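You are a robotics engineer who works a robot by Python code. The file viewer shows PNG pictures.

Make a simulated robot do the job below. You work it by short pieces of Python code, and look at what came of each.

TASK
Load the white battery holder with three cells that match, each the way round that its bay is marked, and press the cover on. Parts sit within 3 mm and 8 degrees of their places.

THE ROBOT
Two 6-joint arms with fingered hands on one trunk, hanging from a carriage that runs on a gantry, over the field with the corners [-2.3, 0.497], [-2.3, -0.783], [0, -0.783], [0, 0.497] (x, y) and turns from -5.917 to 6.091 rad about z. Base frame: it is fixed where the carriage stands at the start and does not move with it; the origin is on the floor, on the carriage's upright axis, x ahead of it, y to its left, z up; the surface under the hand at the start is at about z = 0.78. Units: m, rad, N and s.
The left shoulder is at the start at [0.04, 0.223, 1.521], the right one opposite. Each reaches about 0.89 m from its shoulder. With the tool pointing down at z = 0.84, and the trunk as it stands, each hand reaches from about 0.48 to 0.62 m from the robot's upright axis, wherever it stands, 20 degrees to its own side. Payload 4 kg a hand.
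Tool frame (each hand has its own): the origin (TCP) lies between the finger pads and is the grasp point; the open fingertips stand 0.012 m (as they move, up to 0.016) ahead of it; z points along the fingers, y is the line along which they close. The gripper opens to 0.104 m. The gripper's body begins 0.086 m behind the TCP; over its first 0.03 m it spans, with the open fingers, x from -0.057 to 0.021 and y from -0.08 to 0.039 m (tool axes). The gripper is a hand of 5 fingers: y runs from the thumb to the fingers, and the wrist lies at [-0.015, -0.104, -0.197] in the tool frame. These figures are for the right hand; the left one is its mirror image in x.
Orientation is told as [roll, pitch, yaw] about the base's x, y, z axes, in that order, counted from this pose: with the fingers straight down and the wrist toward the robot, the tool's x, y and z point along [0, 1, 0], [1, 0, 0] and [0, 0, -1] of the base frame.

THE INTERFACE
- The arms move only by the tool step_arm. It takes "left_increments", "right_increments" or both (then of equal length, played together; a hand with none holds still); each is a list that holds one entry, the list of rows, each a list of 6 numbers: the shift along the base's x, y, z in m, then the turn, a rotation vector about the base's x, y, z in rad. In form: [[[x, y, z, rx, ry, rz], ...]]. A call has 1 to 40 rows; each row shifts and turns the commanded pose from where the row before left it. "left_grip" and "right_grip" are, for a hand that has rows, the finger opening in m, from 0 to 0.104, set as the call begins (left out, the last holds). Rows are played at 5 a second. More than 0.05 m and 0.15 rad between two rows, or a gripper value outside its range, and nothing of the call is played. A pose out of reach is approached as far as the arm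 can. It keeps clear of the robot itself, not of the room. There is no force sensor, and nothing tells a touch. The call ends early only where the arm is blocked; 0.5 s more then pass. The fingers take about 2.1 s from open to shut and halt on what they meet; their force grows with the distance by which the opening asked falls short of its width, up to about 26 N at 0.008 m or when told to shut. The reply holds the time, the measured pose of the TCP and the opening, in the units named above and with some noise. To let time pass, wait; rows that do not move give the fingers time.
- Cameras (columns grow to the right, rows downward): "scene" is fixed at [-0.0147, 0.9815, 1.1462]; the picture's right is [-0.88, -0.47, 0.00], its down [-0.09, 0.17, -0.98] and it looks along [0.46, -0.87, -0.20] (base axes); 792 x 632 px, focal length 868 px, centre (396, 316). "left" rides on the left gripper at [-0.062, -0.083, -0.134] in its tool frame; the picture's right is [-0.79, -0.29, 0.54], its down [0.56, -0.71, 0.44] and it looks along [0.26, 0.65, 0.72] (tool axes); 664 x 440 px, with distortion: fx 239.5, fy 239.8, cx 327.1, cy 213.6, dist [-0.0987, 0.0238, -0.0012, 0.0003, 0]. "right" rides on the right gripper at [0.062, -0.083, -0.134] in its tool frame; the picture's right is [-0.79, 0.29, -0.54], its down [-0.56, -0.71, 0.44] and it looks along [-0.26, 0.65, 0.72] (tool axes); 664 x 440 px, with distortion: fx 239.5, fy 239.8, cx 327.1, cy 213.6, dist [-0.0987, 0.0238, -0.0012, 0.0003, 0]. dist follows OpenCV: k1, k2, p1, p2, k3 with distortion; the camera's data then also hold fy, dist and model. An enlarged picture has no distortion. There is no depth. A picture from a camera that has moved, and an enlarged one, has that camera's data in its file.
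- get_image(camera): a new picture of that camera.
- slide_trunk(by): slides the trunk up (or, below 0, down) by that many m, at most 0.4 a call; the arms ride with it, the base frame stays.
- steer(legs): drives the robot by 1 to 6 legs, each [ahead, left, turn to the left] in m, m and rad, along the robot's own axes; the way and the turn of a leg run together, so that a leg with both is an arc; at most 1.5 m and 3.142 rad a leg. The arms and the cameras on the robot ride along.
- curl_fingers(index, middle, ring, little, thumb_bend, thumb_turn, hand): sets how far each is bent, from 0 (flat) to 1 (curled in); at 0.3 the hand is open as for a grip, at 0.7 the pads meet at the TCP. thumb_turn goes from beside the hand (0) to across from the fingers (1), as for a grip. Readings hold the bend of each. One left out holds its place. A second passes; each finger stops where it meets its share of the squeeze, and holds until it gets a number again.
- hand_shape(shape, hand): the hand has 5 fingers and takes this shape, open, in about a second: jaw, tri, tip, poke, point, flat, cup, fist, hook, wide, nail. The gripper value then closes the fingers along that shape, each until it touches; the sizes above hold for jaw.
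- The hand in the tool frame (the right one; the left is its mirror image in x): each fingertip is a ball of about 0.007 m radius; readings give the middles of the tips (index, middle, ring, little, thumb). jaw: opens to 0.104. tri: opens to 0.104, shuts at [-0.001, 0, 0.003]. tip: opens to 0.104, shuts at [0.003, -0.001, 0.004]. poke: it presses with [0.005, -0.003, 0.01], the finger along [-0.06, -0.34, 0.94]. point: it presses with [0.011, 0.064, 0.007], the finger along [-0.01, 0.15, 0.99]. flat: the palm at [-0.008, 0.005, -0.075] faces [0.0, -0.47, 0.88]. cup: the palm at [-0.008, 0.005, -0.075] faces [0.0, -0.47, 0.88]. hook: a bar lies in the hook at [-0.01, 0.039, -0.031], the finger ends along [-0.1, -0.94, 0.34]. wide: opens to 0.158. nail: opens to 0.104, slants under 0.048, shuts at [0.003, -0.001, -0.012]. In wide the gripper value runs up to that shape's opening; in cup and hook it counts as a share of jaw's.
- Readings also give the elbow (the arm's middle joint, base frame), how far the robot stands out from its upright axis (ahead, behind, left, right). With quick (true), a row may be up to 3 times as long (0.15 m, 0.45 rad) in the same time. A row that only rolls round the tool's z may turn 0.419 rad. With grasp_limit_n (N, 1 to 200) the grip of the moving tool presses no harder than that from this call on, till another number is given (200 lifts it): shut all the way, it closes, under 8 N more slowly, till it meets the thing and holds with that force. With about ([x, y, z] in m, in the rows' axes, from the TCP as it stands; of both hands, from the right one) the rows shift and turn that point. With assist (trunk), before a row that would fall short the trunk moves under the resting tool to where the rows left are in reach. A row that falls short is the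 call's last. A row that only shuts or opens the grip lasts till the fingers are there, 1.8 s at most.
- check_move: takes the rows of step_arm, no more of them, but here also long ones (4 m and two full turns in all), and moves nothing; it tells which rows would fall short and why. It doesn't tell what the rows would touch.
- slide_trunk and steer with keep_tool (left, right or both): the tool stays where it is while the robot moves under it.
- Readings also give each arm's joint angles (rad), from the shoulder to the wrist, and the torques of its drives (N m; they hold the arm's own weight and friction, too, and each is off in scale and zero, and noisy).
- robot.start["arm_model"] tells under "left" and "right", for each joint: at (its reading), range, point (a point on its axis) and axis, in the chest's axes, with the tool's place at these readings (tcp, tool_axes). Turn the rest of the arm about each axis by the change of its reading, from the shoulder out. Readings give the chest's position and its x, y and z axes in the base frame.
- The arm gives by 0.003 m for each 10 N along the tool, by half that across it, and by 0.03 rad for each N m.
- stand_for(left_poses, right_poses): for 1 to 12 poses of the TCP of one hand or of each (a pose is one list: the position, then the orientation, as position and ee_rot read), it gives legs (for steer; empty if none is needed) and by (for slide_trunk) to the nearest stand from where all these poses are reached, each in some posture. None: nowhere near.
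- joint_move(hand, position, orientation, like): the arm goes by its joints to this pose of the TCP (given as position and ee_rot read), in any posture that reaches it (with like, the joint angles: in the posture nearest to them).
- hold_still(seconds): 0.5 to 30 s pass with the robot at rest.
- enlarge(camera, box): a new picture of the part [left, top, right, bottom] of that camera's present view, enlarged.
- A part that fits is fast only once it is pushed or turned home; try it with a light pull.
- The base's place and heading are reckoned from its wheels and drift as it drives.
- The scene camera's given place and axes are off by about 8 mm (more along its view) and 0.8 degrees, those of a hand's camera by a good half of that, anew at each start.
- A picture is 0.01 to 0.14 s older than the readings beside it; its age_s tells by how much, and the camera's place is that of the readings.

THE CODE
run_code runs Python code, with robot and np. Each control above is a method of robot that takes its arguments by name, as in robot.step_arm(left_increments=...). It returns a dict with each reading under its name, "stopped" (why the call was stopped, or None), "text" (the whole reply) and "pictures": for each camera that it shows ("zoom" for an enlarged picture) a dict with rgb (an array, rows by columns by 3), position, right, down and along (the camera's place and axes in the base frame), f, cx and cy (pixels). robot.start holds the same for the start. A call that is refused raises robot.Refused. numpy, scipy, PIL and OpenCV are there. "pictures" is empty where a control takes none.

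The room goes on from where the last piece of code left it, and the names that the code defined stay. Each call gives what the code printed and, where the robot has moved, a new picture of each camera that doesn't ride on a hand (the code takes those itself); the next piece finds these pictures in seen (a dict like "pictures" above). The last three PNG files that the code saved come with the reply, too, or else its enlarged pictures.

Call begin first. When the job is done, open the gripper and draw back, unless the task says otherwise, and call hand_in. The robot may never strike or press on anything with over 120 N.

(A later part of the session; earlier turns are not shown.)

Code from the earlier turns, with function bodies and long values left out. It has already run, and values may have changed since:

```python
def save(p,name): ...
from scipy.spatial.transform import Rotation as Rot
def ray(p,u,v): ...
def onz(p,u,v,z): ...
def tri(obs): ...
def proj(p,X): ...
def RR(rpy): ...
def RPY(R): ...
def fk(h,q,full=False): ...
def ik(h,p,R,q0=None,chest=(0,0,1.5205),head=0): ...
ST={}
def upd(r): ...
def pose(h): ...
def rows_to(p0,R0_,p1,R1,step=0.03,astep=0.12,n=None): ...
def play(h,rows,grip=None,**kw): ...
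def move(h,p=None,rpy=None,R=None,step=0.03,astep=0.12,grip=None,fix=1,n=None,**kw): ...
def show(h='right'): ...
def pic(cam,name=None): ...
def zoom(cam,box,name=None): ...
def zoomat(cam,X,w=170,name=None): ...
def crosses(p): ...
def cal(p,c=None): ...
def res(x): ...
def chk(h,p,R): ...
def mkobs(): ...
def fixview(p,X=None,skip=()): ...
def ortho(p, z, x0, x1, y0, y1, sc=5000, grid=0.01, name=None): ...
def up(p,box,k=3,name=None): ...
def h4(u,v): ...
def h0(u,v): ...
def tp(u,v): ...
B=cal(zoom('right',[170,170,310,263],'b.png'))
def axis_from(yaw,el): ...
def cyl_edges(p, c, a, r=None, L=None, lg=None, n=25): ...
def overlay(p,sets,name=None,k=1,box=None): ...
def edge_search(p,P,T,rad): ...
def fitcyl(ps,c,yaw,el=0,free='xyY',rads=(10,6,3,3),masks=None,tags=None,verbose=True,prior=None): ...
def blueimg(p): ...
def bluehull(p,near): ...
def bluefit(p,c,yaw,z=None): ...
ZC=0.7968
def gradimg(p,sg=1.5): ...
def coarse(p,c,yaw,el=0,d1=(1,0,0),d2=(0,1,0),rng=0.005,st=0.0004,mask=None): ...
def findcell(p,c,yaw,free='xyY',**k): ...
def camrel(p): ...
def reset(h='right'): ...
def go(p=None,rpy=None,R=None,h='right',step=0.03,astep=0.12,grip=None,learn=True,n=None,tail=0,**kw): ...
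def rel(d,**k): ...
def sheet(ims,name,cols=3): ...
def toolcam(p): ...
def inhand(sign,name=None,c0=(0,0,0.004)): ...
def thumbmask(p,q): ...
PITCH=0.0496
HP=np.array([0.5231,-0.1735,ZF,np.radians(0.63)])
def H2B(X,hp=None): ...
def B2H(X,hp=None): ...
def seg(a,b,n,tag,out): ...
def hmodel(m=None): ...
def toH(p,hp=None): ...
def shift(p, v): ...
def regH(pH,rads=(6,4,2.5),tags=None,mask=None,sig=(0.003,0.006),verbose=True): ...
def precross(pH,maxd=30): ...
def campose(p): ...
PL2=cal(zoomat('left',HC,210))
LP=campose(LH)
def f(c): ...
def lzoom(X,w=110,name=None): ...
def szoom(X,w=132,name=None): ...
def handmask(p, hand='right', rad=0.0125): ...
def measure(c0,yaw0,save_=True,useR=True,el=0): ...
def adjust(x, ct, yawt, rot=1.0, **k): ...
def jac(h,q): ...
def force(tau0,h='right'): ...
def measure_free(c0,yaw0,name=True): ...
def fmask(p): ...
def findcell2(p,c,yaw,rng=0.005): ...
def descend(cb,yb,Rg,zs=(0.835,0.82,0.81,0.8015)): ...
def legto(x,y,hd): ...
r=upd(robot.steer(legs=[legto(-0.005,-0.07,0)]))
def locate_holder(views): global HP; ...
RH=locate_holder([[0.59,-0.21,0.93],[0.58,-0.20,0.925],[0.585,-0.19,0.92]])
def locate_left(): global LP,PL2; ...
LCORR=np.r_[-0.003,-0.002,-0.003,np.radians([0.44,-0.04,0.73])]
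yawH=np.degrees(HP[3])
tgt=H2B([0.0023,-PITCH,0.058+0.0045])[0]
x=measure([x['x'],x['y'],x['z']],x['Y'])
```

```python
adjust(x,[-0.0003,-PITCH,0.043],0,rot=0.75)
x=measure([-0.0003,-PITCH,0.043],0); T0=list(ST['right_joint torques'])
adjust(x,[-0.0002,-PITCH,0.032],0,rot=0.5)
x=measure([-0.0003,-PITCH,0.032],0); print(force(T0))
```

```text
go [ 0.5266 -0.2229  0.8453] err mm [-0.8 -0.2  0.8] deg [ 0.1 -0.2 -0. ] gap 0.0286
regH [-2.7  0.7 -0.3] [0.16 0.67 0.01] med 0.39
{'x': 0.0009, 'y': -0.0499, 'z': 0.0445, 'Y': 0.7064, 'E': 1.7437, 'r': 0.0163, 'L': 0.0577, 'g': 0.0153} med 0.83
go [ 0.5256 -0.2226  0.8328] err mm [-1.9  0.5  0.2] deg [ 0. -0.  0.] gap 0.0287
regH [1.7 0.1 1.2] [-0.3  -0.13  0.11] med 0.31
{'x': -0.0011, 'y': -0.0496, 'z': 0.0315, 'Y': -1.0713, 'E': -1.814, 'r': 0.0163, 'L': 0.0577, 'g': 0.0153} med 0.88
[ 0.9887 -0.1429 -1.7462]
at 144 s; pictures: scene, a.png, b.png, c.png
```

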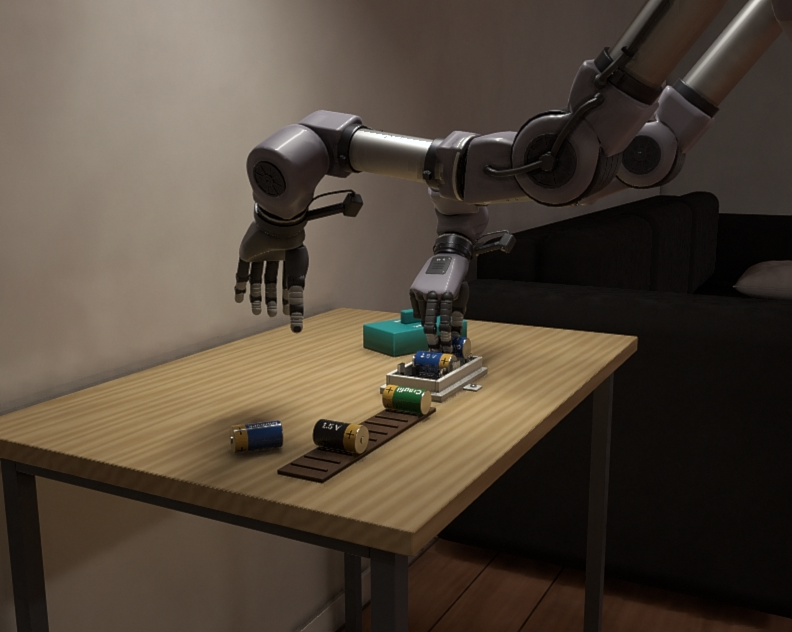

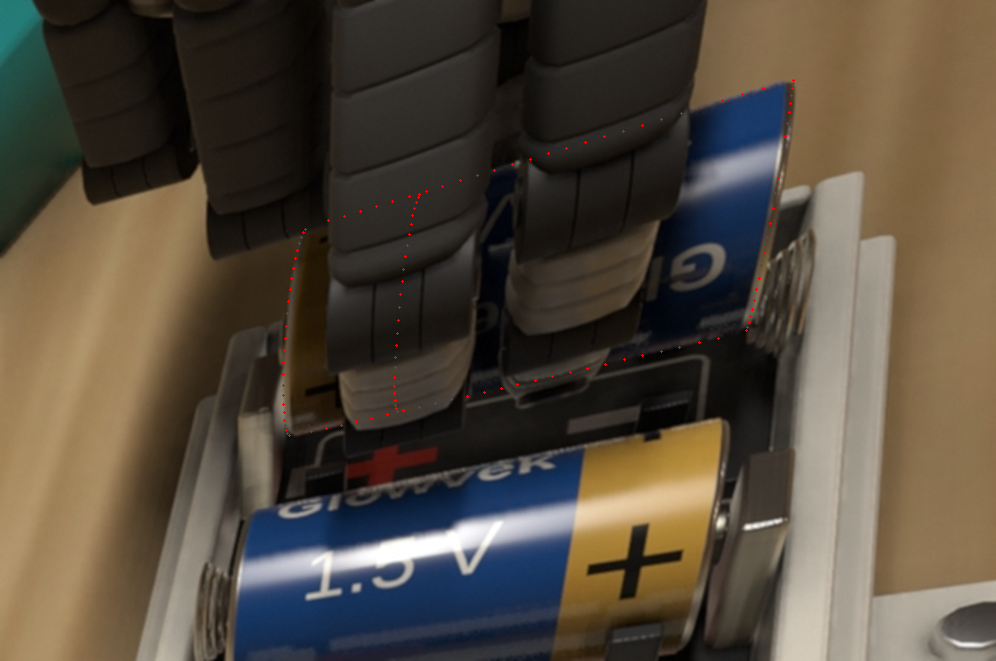

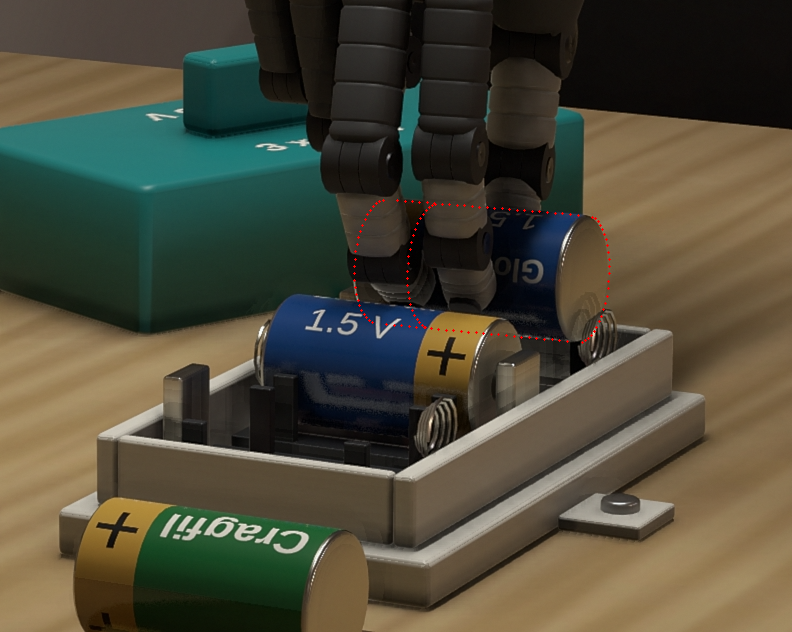

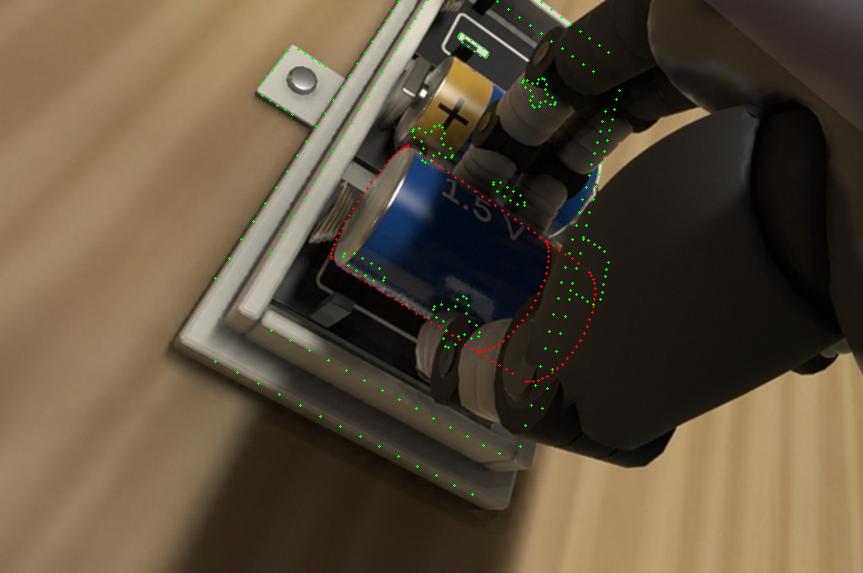

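```python
adjust(x,[-0.0009,-PITCH,0.029],0,rot=0.5)
T0=list(ST['right_joint torques'])
x=measure([-0.0009,-PITCH,0.029],0,save_=False)
La=lzoom([0.031,-PITCH,0.024],50,'a.png'); Lb=lzoom([-0.031,-PITCH,0.022],50,'b.png'); Sa=szoom([-0.015,-PITCH,0.024],70,'c.png')
```

```text
go [ 0.5257 -0.2226  0.8303] err mm [-0.5 -0.6 -1.3] deg [ 0.1 -0.1  0. ] gap 0.0287
regH [ 1.2 -1.1  3. ] [-1.24  1.43  0.37] med 0.8
{'x': -0.0005, 'y': -0.0487, 'z': 0.0284, 'Y': 1.9873, 'E': 1.2211, 'r': 0.0163, 'L': 0.0577, 'g': 0.0153} med 0.82
at 144 s; pictures: scene, a.png, b.png, c.png
```

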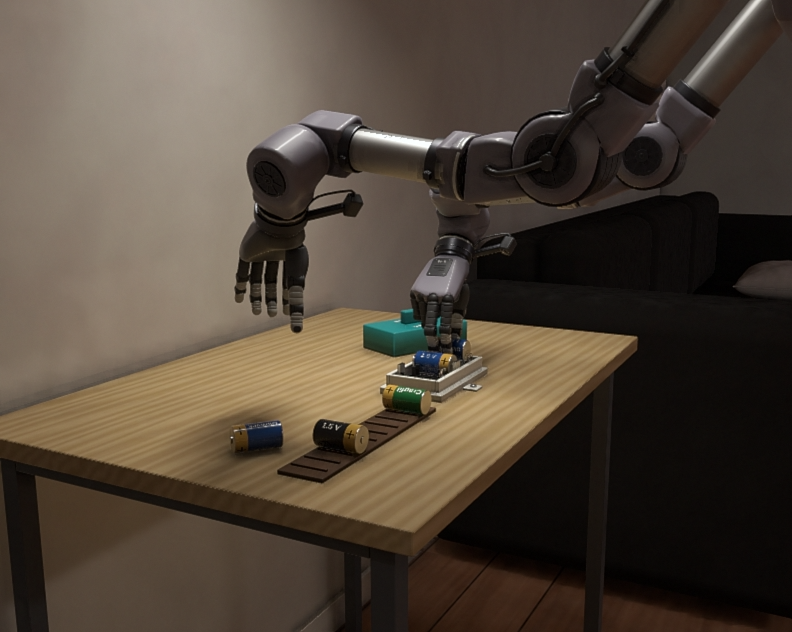

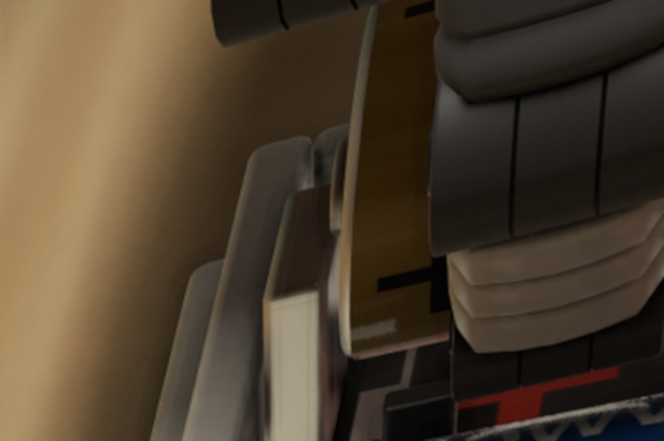

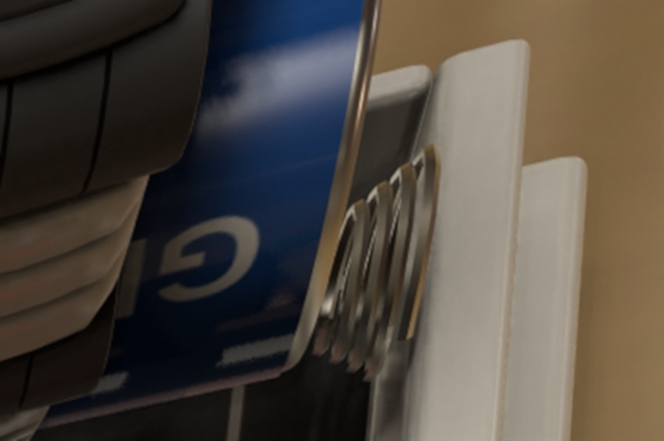

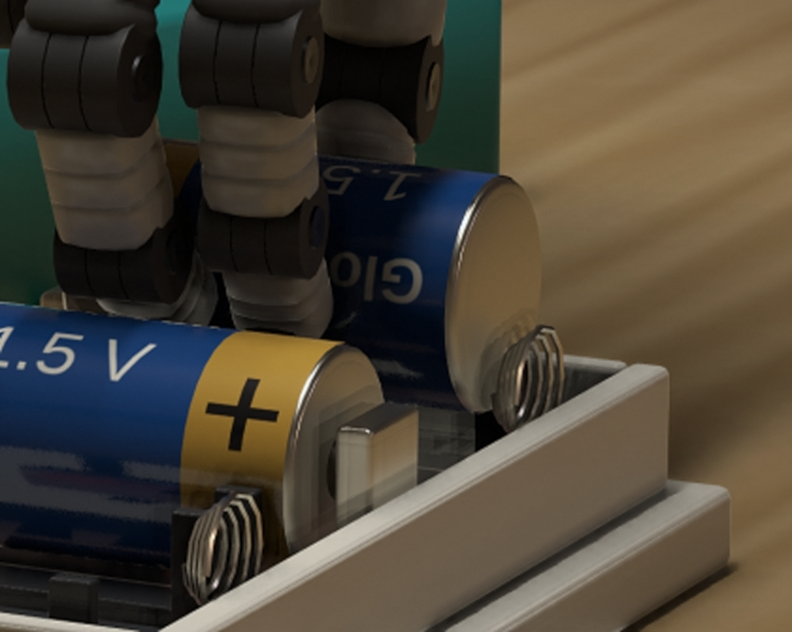

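```python
def measure2(c0,yaw0,save_=True):
    c0=np.array(c0,float)
    Lz=lzoom(c0*[0,1,1]-[0,0,0.008],140); Sz=szoom([0,0,0.03])
    ps=[Lz,Sz]; ms=[handmask(p) for p in ps]
    x,E=fitcyl(ps,c0,yaw0,0,free='xyzYE',rads=(7,5,3,3),masks=ms,prior=dict(y=0.0003,Y=0.004,E=0.006))
    if save_: overlay(Lz,[E[0]],'a.png',k=1.5);overlay(Sz,[E[1]],'b.png')
    return x
rel([-0.0006,0,0],learn=False)
for i in range(5):
    rel([0,0,-0.002],learn=False,tail=1)
    F=force(T0);print('F',F,ST['right_fingertips'][:2],ST['right_fingertips'][4])
    x=measure2([x['x'],-PITCH,x['z']-0.001],0)
    if x['z']<0.0228 or np.linalg.norm(F)>12 or abs(x['E'])>0.07: break
P=zoomat('right',H2B([0,-PITCH,0.02])[0],220,'c.png')
```

```text
go [ 0.5251 -0.2226  0.8303] err mm [-1.3  0.  -1.4] deg [ 0.1 -0.1  0. ] gap 0.0287
go [ 0.5251 -0.2226  0.8283] err mm [-1.  -0.2 -0.7] deg [ 0.1 -0.1  0. ] gap 0.0287
F [ 0.1686 -0.8805  0.6187] [[0.0068, 0.0208, 0.0032], [-0.0096, 0.0203, 0.0042]] [0.001, -0.0219, 0.0036]
{'x': -0.001, 'y': -0.0489, 'z': 0.0273, 'Y': -2.6328, 'E': -1.1402, 'r': 0.0163, 'L': 0.0577, 'g': 0.0153} med 0.52
go [ 0.5251 -0.2226  0.8263] err mm [-0.3 -0.8  0.6] deg [ 0.1 -0.1  0. ] gap 0.0287
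F [ 0.3106 -0.7242  2.9236] [[0.0068, 0.0208, 0.0032], [-0.0096, 0.0203, 0.0042]] [0.001, -0.0219, 0.0036]
{'x': -0.0014, 'y': -0.0473, 'z': 0.0266, 'Y': -0.0986, 'E': -0.0373, 'r': 0.0163, 'L': 0.0577, 'g': 0.0153} med 0.52
go [ 0.5251 -0.2226  0.8243] err mm [-0.2 -0.9  0.7] deg [ 0.  -0.3  0.1] gap 0.0283
F [0.2341 0.309  4.4488] [[0.0068, 0.0208, 0.0032], [-0.0096, 0.0203, 0.0042]] [0.0005, -0.0219, 0.0026]
{'x': -0.0015, 'y': -0.0484, 'z': 0.0253, 'Y': 0.0394, 'E': 0.1506, 'r': 0.0163, 'L': 0.0577, 'g': 0.0153} med 0.88
go [ 0.5251 -0.2226  0.8223] err mm [ 0.  -0.9  2.2] deg [ 0.2 -0.3  0. ] gap 0.0284
F [-2.1941 -0.3735  9.574 ] [[0.0068, 0.0208, 0.0032], [-0.01, 0.0208, 0.0033]] [0.0005, -0.0219, 0.0026]
{'x': -0.0014, 'y': -0.0481, 'z': 0.0252, 'Y': -0.173, 'E': 0.4571, 'r': 0.0163, 'L': 0.0577, 'g': 0.0153} med 0.75
go [ 0.5251 -0.2226  0.8203] err mm [-1.2 -0.3  4. ] deg [ 0.5 -0.4  0.3] gap 0.0284
F [-6.4959 -0.4538 16.9787] [[0.0068, 0.0208, 0.0032], [-0.01, 0.0208, 0.0033]] [0.0005, -0.0219, 0.0026]
{'x': -0.0014, 'y': -0.0477, 'z': 0.0248, 'Y': -1.1172, 'E': 0.5335, 'r': 0.0163, 'L': 0.0577, 'g': 0.0153} med 0.71
at 147 s; pictures: scene, a.png, b.png, c.png
```

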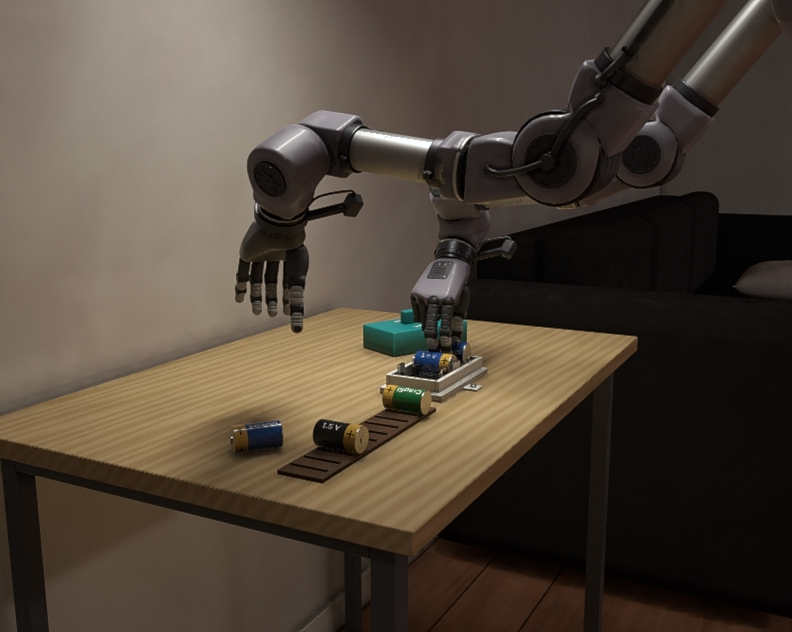

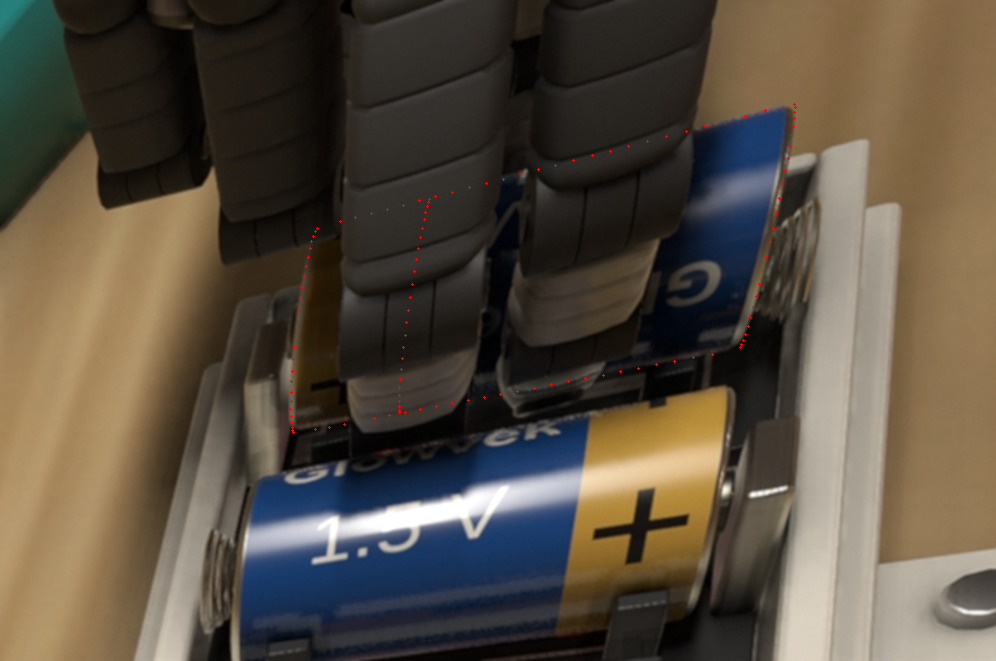

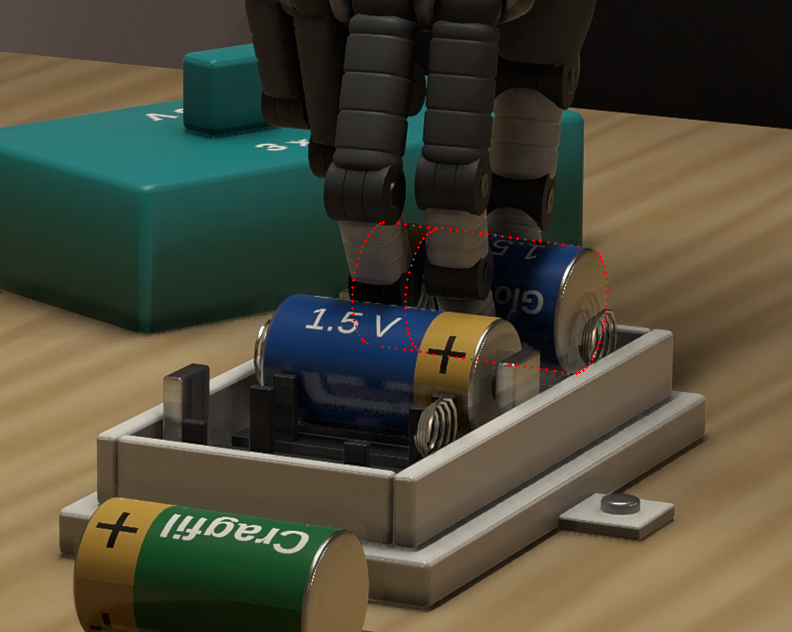

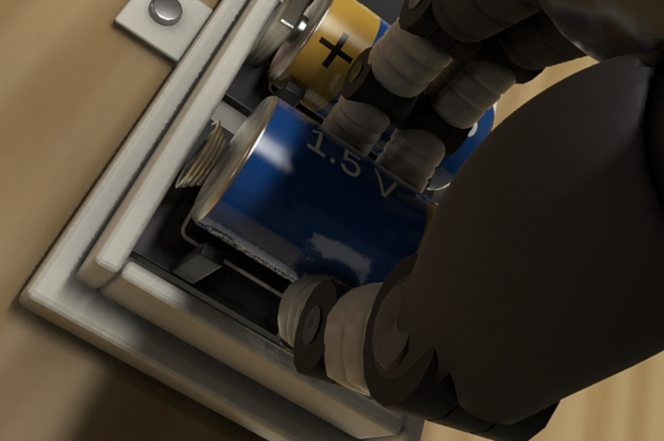

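```python
rel([0,0,0.0055],learn=False,tail=1); print(force(T0))
x=measure2([x['x'],-PITCH,x['z']+0.001],0,False)
rel([0,-0.001,0],learn=False,grip=0.037,n=2,tail=3); print(force(T0),ST['right_fingertips'])
x=measure2([x['x'],-PITCH,x['z']],0)
P=zoomat('right',H2B([0,-PITCH,0.02])[0],220,'c.png')
```

```text
go [ 0.5251 -0.2226  0.8258] err mm [-0.7  0.4 -0.4] deg [ 0.1 -0.3  0. ] gap 0.0283
[-0.6855 -2.4847  1.0272]
{'x': -0.0015, 'y': -0.048, 'z': 0.0246, 'Y': -0.1442, 'E': 0.6696, 'r': 0.0163, 'L': 0.0577, 'g': 0.0153} med 0.61
go [ 0.5251 -0.2236  0.8258] err mm [-0.2 -0.8  1.1] deg [ 0.  -0.2  0. ] gap 0.036
[-0.58   -3.098   3.6683] [[0.008, 0.0238, 0.0045], [-0.0102, 0.0245, 0.0033], [-0.0256, -0.0046, -0.0652], [-0.0427, -0.0073, -0.071], [0.0, -0.0271, 0.0028]]
{'x': -0.0016, 'y': -0.0482, 'z': 0.0246, 'Y': 0.053, 'E': 0.6509, 'r': 0.0163, 'L': 0.0577, 'g': 0.0153} med 0.52
at 150 s; pictures: scene, a.png, b.png, c.png
```

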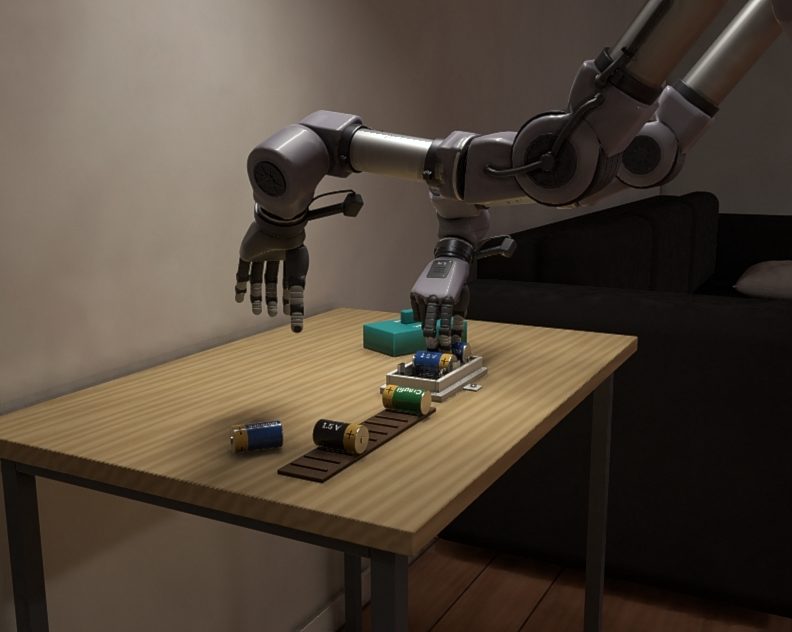

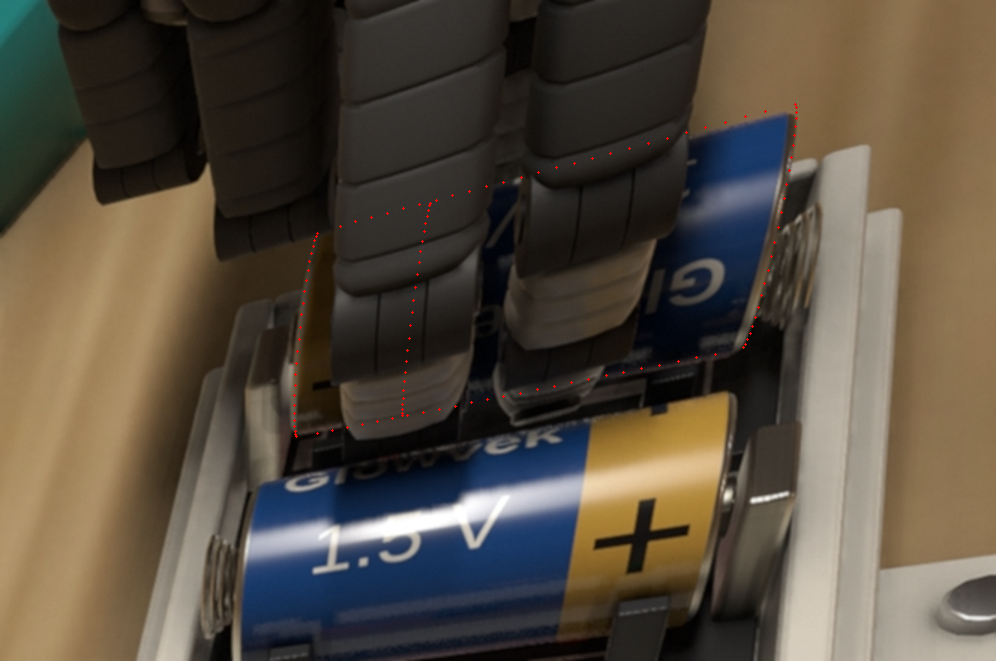

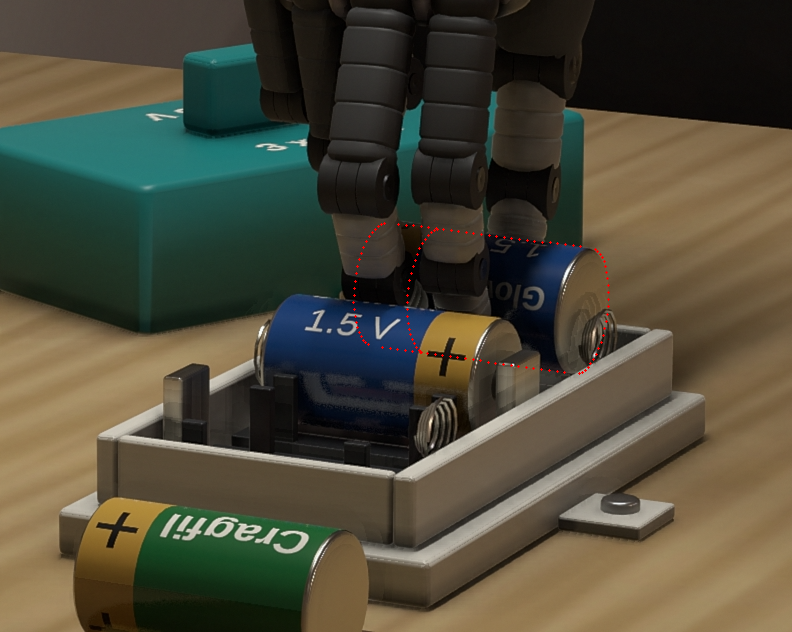

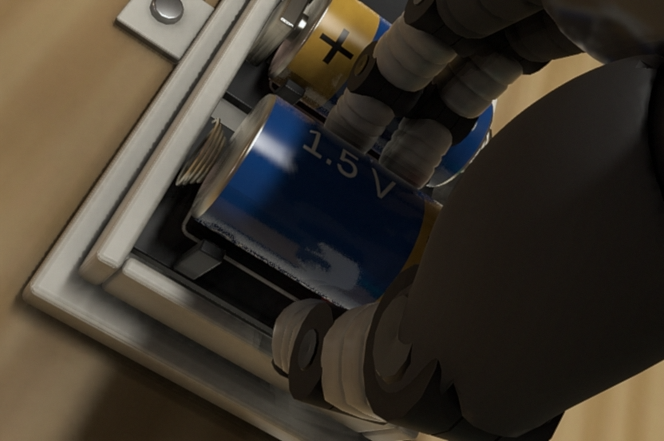

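```python
rel([0,0.001,0.008],step=0.002,learn=False); rel([0,0,0.035],step=0.007,learn=False)
r=play('right',[[0.]*6],grip=0.0,grasp_limit_n=25); r=play('right',[[0.]*6]*3); print(r['right_finger_gap'],r['right_fingertips'])
go(H2B([-0.002,-PITCH,0.065])[0],[0,0,90+yawH],step=0.01)
go(H2B([-0.002,-PITCH,0.056])[0],[0,0,90+yawH],step=0.004,tail=1)
T0=list(ST['right_joint torques'])
def measure3(c0,yaw0,save_=True):
    c0=np.array(c0,float)
    Lz=lzoom(c0*[0,1,1],140); Sz=szoom([0,0,0.03])
    ps=[Lz,Sz]; ms=[handmask(p) for p in ps]
    x,E=fitcyl(ps,c0,yaw0,0,free='xyzYE',rads=(8,5,3,3),masks=ms,prior=dict(y=0.0003,Y=0.004,E=0.006))
    if save_: overlay(Lz,[E[0]],'a.png',k=1.5);overlay(Sz,[E[1]],'b.png')
    return x
x=measure3([-0.0014,-PITCH,0.0246],0)
P=zoomat('right',H2B([0,-PITCH,0.02])[0],220,'c.png')
```

```text
go [ 0.5251 -0.2226  0.8338] err mm [-1.1 -0.2 -0.9] deg [-0.1 -0.1  0. ] gap 0.0365
go [ 0.5251 -0.2226  0.8688] err mm [-0.6  0.2 -0.4] deg [-0.1 -0.1  0. ] gap 0.0374
0.0 [[0.0061, 0.0061, 0.0037], [-0.0094, 0.0011, 0.0024], [-0.0268, -0.0053, -0.0643], [-0.0422, -0.0077, -0.0695], [-0.0012, -0.0012, 0.0006]]
go [ 0.5223 -0.2219  0.8621] err mm [-1.2 -0.5 -0.3] deg [ 0.  -0.1  0.1] gap 0.0
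go [ 0.5223 -0.2219  0.8531] err mm [-1.1  1.2 -0.3] deg [ 0.  -0.1  0.1] gap 0.0
{'x': -0.0013, 'y': -0.0486, 'z': 0.0247, 'Y': -0.3204, 'E': 1.5378, 'r': 0.0163, 'L': 0.0577, 'g': 0.0153} med 0.51
at 158 s; pictures: scene, a.png, b.png, c.png
```

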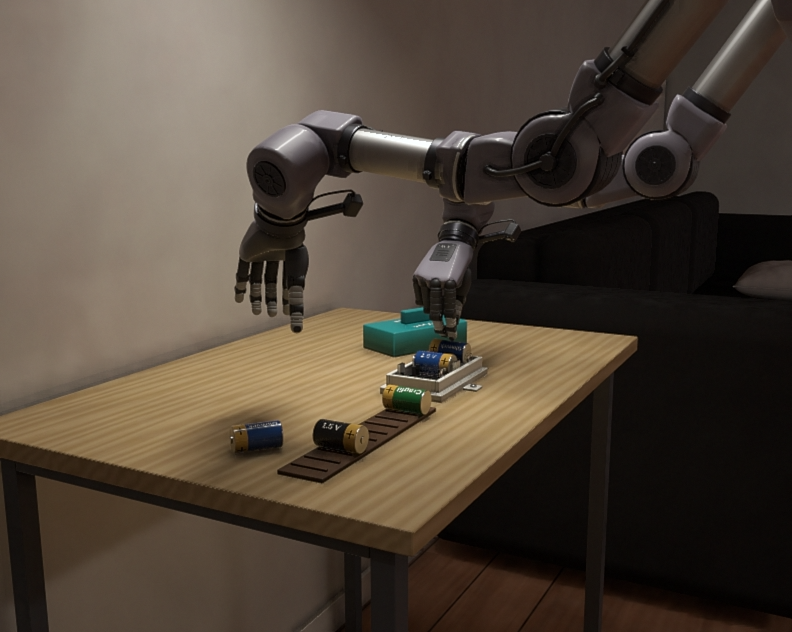

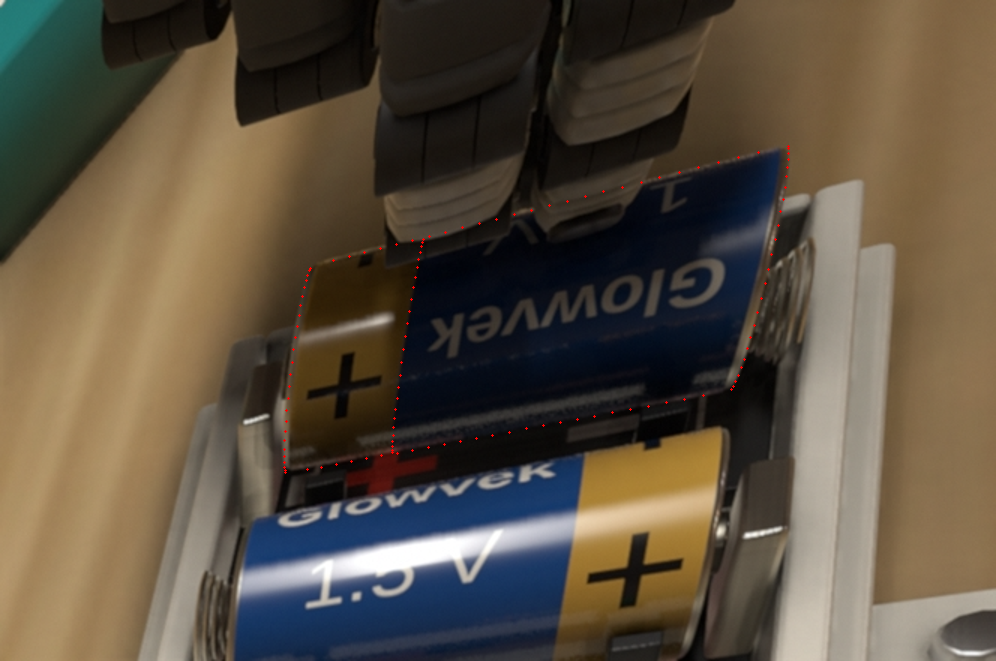

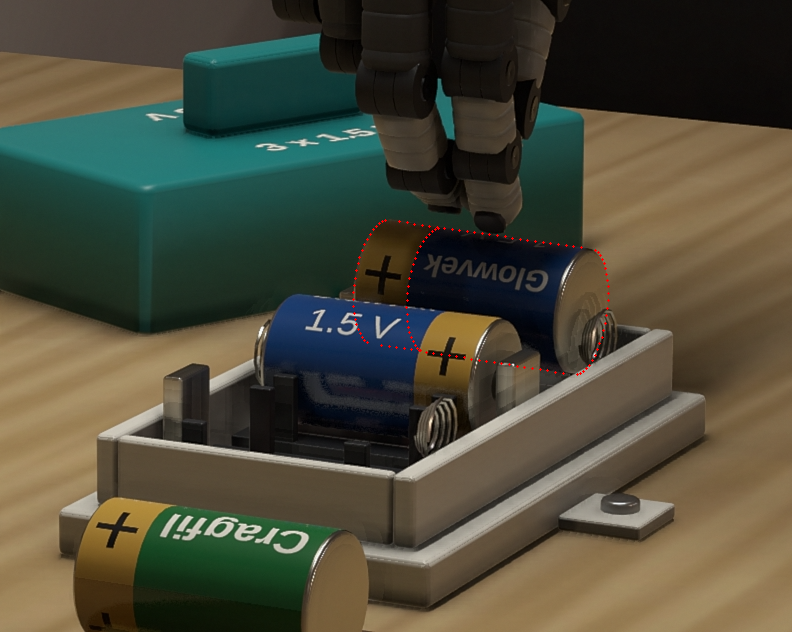

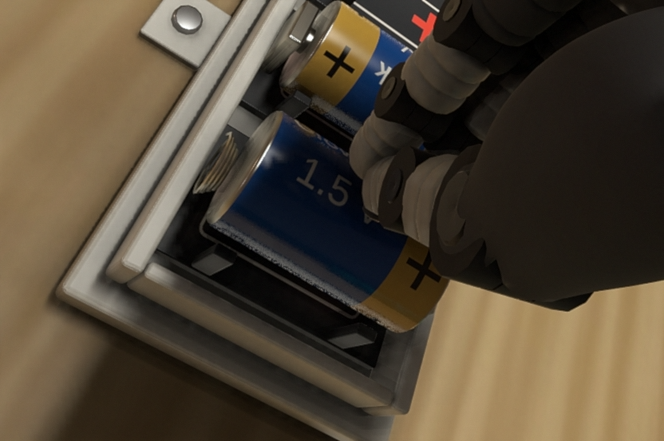

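```python
r=play('right',[[0.]*6]*4,grip=0.0035); print(r['right_finger_gap'],r['right_fingertips'])
T0=list(ST['right_joint torques'])
def press(x,yb,yaw0,zs,Fmax=20):
    for z in zs:
        go(H2B([-0.002,yb,z])[0],step=0.002,learn=False,tail=1)
        F=force(T0);print('F',F,ST['right_fingertips'][:2],ST['right_fingertips'][4])
        x=measure3([x['x'],yb,max(0.0158,min(x['z'],0.5*x['z']+0.5*(z-0.0225)))],yaw0)
        if np.linalg.norm(F)>Fmax or abs(x['E'])>0.1: break
    return x
x=press(x,-PITCH,0,(0.050,0.047,0.0445,0.042))
```

```text
0.0043 [[0.0057, 0.0097, 0.0041], [-0.0102, 0.0095, 0.0043], [-0.0264, -0.0074, -0.0555], [-0.0417, -0.0092, -0.0624], [0.0001, -0.009, 0.0034]]
go [ 0.5223 -0.2219  0.8471] err mm [-0.5  1.4 -0.1] deg [ 0.  -0.1  0.1] gap 0.0043
F [-1.1006 -0.4983  1.2019] [[0.0057, 0.0097, 0.0041], [-0.0102, 0.0095, 0.0043]] [0.0001, -0.009, 0.0034]
{'x': -0.0014, 'y': -0.0489, 'z': 0.0245, 'Y': -0.4959, 'E': 1.4491, 'r': 0.0163, 'L': 0.0577, 'g': 0.0153} med 0.54
go [ 0.5223 -0.2219  0.8441] err mm [0.8 0.8 2.1] deg [ 0.1 -0.3  0.1] gap 0.0028
F [-0.9255 -0.3096  5.1142] [[0.0057, 0.0097, 0.0041], [-0.0094, 0.0093, 0.0031]] [0.0004, -0.0104, 0.0033]
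{'x': -0.0015, 'y': -0.0489, 'z': 0.0243, 'Y': -0.1265, 'E': 1.3756, 'r': 0.0163, 'L': 0.0577, 'g': 0.0153} med 0.57
go [ 0.5223 -0.2219  0.8416] err mm [0.6 1.3 1.4] deg [ 0.1 -0.3  0.1] gap 0.0028
F [-0.7174  0.1982  4.5   ] [[0.0057, 0.0097, 0.0041], [-0.0101, 0.0088, 0.0039]] [0.0004, -0.0104, 0.0033]
{'x': -0.0017, 'y': -0.0488, 'z': 0.0216, 'Y': 0.0248, 'E': -0.9114, 'r': 0.0163, 'L': 0.0577, 'g': 0.0153} med 0.55
go [ 0.5223 -0.2219  0.8391] err mm [0.5 1.9 1.5] deg [ 0.1 -0.2  0.2] gap 0.0029
F [0.4215 1.1706 5.376 ] [[0.0057, 0.0097, 0.0041], [-0.0101, 0.0088, 0.0039]] [0.0004, -0.0104, 0.0033]
{'x': -0.0019, 'y': -0.0484, 'z': 0.0193, 'Y': 0.0125, 'E': -0.5513, 'r': 0.0163, 'L': 0.0577, 'g': 0.0153} med 0.48
at 163 s; pictures: scene, a.png, b.png
```

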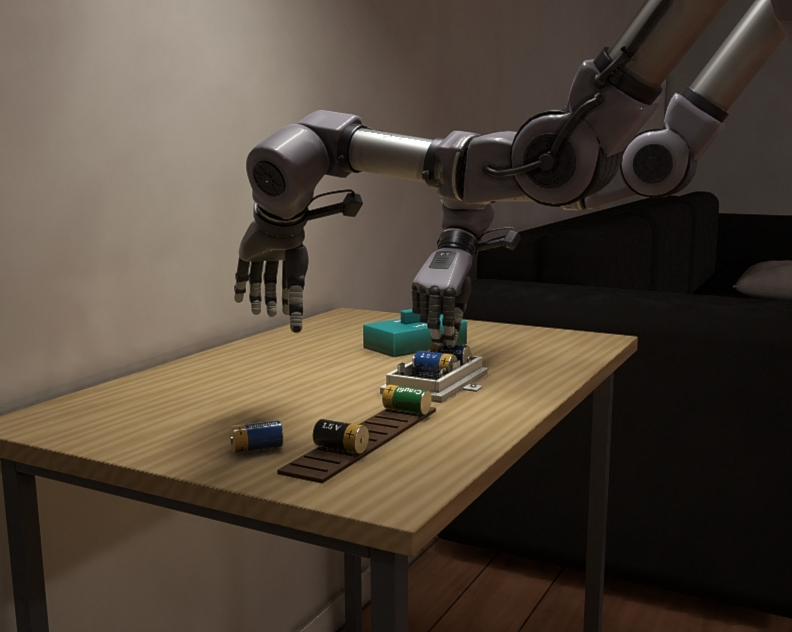

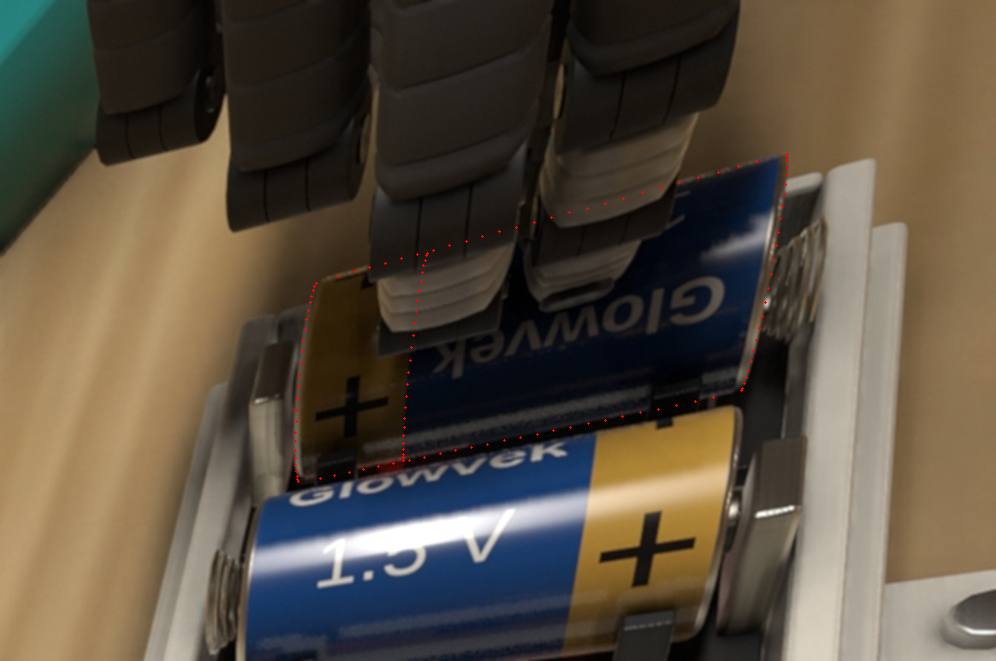

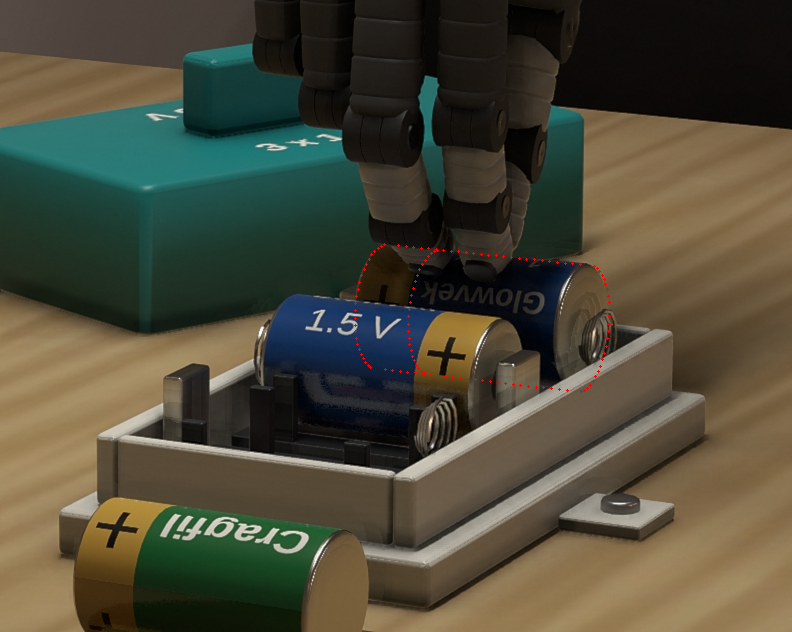

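```python
x=press(x,-PITCH,0,(0.0395,0.0375,0.0355,0.034,0.0325),Fmax=13)
rel([0,0,0.03],step=0.006,learn=False); go([0.575,-0.21,0.93])
x=measure_free([-0.0012,-PITCH,0.016],0)
```

```text
go [ 0.5223 -0.2219  0.8366] err mm [-0.   0.9  1.5] deg [ 0.1 -0.   0. ] gap 0.0052
F [-0.3216  0.2493  5.0751] [[0.0057, 0.0097, 0.0041], [-0.0096, 0.0086, 0.0033]] [0.0004, -0.0104, 0.0033]
{'x': -0.0016, 'y': -0.0487, 'z': 0.0165, 'Y': 0.5009, 'E': -0.999, 'r': 0.0163, 'L': 0.0577, 'g': 0.0153} med 0.55
go [ 0.5223 -0.2219  0.8346] err mm [-0.   2.1  2.8] deg [ 0.2 -0.   0.2] gap 0.0043
F [-3.2207  0.9331 10.5449] [[0.0057, 0.0097, 0.0041], [-0.0103, 0.0092, 0.0039]] [0.0004, -0.0104, 0.0033]
{'x': -0.0015, 'y': -0.0496, 'z': 0.0157, 'Y': 0.0807, 'E': 0.1532, 'r': 0.0163, 'L': 0.0577, 'g': 0.0153} med 0.56
go [ 0.5223 -0.2219  0.8326] err mm [0.5 1.9 4.9] deg [ 0.2 -0.2  0.2] gap 0.0039
F [-3.9599  1.525  13.3631] [[0.0057, 0.0097, 0.0041], [-0.0103, 0.0092, 0.0039]] [0.0004, -0.0104, 0.0033]
{'x': -0.0016, 'y': -0.0495, 'z': 0.0158, 'Y': 0.0814, 'E': 0.2053, 'r': 0.0163, 'L': 0.0577, 'g': 0.0153} med 0.64
go [ 0.5223 -0.2219  0.8626] err mm [ 0.1  1.  -0.2] deg [ 0.  -0.   0.1] gap 0.0042
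go [ 0.575 -0.21   0.93 ] err mm [-0.9  0.4 -1.1] deg [ 0.  -0.   0.1] gap 0.0042
regH [1.  1.3 0.6] [-0.37 -0.37 -0.05] med 0.21
{'x': -0.0015, 'y': -0.0497, 'z': 0.0157, 'Y': -0.3912, 'E': 0.5022, 'r': 0.0163, 'L': 0.0577, 'g': 0.0153} med 0.74
at 169 s; pictures: scene, a.png, b.png, c.png
```

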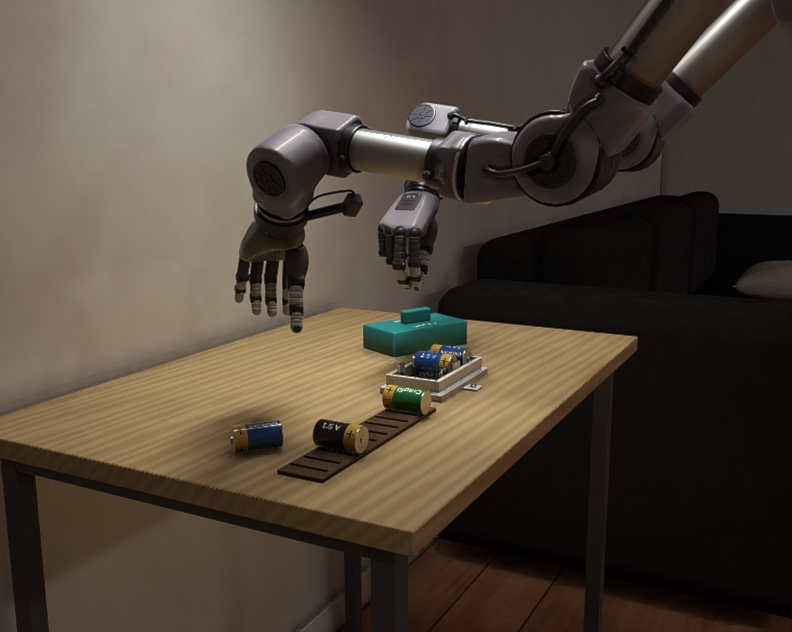

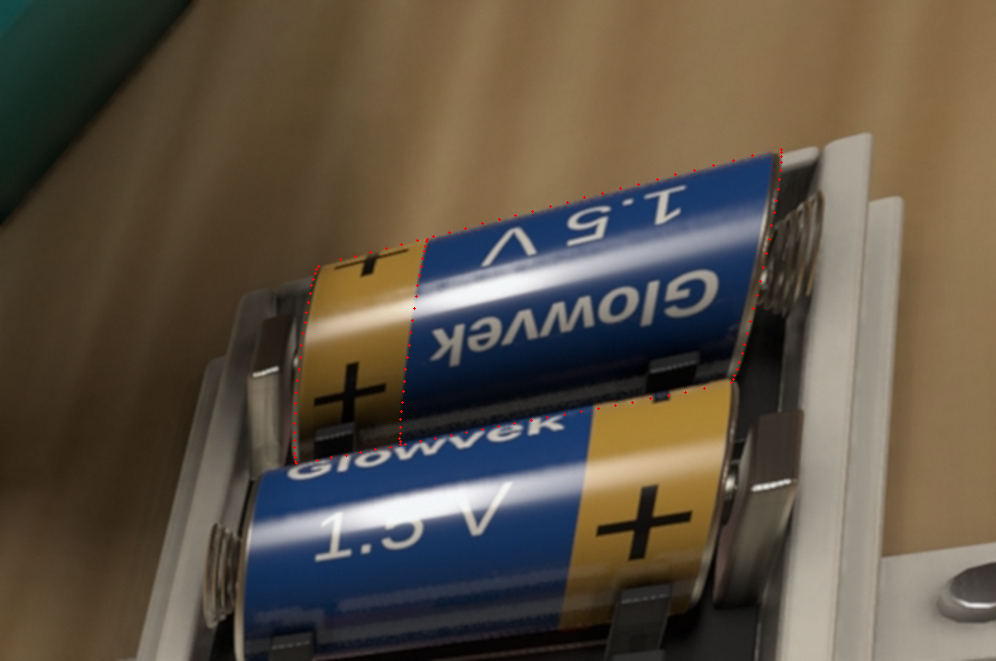

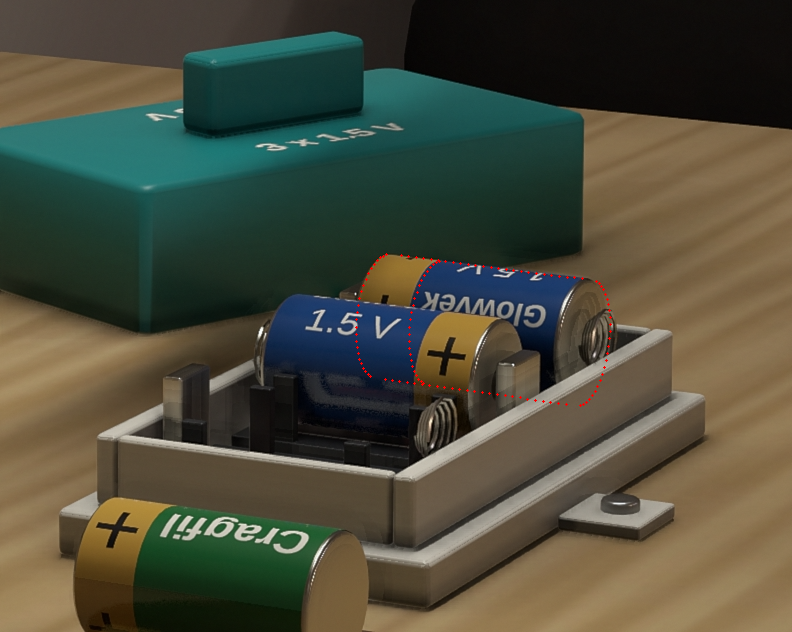

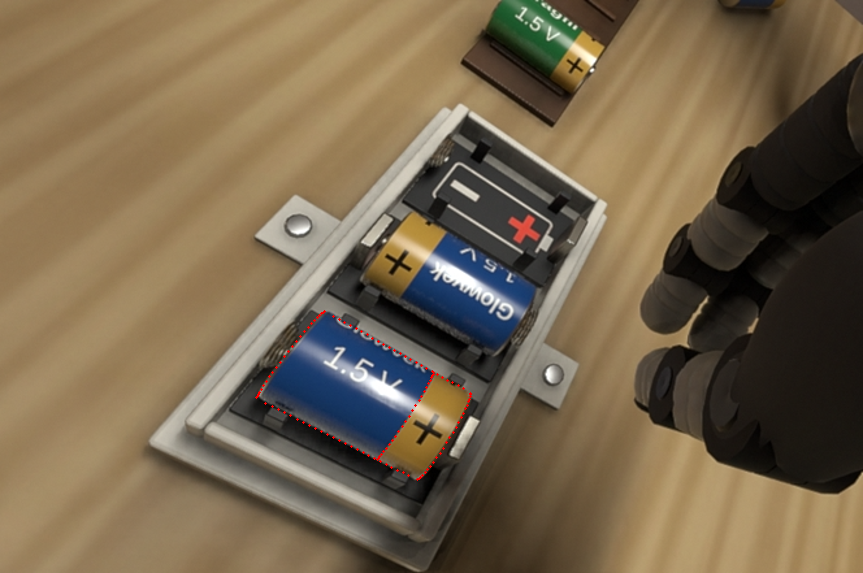

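```python
a=onz(B,478,128,ZC);b=onz(B,420,252,ZC);yb=np.arctan2((a-b)[1],(a-b)[0]);print(a,b,np.degrees(yb))
x,E=findcell(B,(a+b)/2,yb); overlay(B,E,'a.png')
cb=np.array([x['x'],x['y'],ZC]);yb=x['Y'];psi=np.degrees(yb)+90
Rg=RR(np.radians([0,0,psi]))
q0=[0.5,0.0,0,1.0,0.66,-1.5,-1.6]
for hd in (30,40,50):
    for ry in (-0.03,0.03,0.09,0.15):
        o=[ik('right',[cb[0],cb[1],z],Rg,q0,chest=(0,ry,1.403),head=np.radians(hd)) for z in (0.80,0.92)]
        print(hd,ry,[(q.round(2),round(e,4)) for q,e,m in o])
```

```text
[0.6102 0.2136 0.7968] [0.5739 0.1668 0.7968] 52.237784161337835
{'x': 0.5914, 'y': 0.189, 'z': 0.7968, 'Y': 50.8297, 'E': 0.0, 'r': 0.0163, 'L': 0.0577, 'g': 0.0153} med 0.26
30 -0.03 [(array([ 0.89, -0.12,  0.  ,  0.28,  0.54, -1.18, -2.03]), np.float64(0.0628)), (array([ 1.06, -0.12,  0.  ,  0.29,  0.56, -1.46, -1.92]), np.float64(0.0216))]
30 0.03 [(array([ 0.88, -0.05,  0.  ,  0.29,  0.57, -1.27, -2.08]), np.float64(0.0446)), (array([ 1.04, -0.04,  0.  ,  0.29,  0.59, -1.56, -1.97]), np.float64(0.0031))]
30 0.09 [(array([ 0.86,  0.03,  0.  ,  0.3 ,  0.6 , -1.35, -2.14]), np.float64(0.0298)), (array([ 0.79,  0.05,  0.  ,  0.78,  0.64, -1.81, -1.89]), np.float64(0.0))]
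30 0.15 [(array([ 0.83,  0.11,  0.  ,  0.3 ,  0.64, -1.43, -2.21]), np.float64(0.0184)), (array([ 0.67,  0.15,  0.  ,  0.99,  0.73, -1.91, -1.88]), np.float64(0.0))]
40 -0.03 [(array([ 0.86,  0.04,  0.  ,  0.3 ,  0.66, -1.25, -2.02]), np.float64(0.0394)), (array([ 0.93,  0.06,  0.  ,  0.52,  0.66, -1.62, -1.84]), np.float64(0.0))]
40 0.03 [(array([ 0.84,  0.12,  0.  ,  0.31,  0.7 , -1.34, -2.08]), np.float64(0.0225)), (array([ 0.7 ,  0.15,  0.  ,  0.93,  0.75, -1.79, -1.76]), np.float64(0.0))]
40 0.09 [(array([ 0.8 ,  0.2 ,  0.  ,  0.32,  0.74, -1.42, -2.14]), np.float64(0.0089)), (array([ 0.57,  0.26,  0.  ,  1.14,  0.87, -1.87, -1.72]), np.float64(0.0))]
40 0.15 [(array([ 0.69,  0.29,  0.  ,  0.48,  0.81, -1.53, -2.16]), np.float64(0.0)), (array([ 0.45,  0.39,  0.  ,  1.27,  1.  , -1.89, -1.71]), np.float64(0.0))]
50 -0.03 [(array([ 0.81,  0.21,  0.  ,  0.33,  0.79, -1.31, -2.02]), np.float64(0.0181)), (array([ 0.64,  0.27,  0.  ,  1.01,  0.87, -1.74, -1.64]), np.float64(0.0))]
50 0.03 [(array([ 0.77,  0.29,  0.  ,  0.34,  0.85, -1.4 , -2.08]), np.float64(0.0027)), (array([ 0.48,  0.39,  0.  ,  1.22,  1.  , -1.78, -1.59]), np.float64(0.0))]
50 0.09 [(array([ 0.5 ,  0.39,  0.  ,  0.76,  0.96, -1.54, -1.97]), np.float64(0.0)), (array([ 0.33,  0.53,  0.  ,  1.37,  1.16, -1.77, -1.57]), np.float64(0.0))]
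50 0.15 [(array([ 0.35,  0.49,  0.  ,  0.92,  1.08, -1.57, -1.95]), np.float64(0.0)), (array([ 0.19,  0.69,  0.  ,  1.46,  1.33, -1.7 , -1.58]), np.float64(0.0))]
at 169 s; pictures: a.png
```

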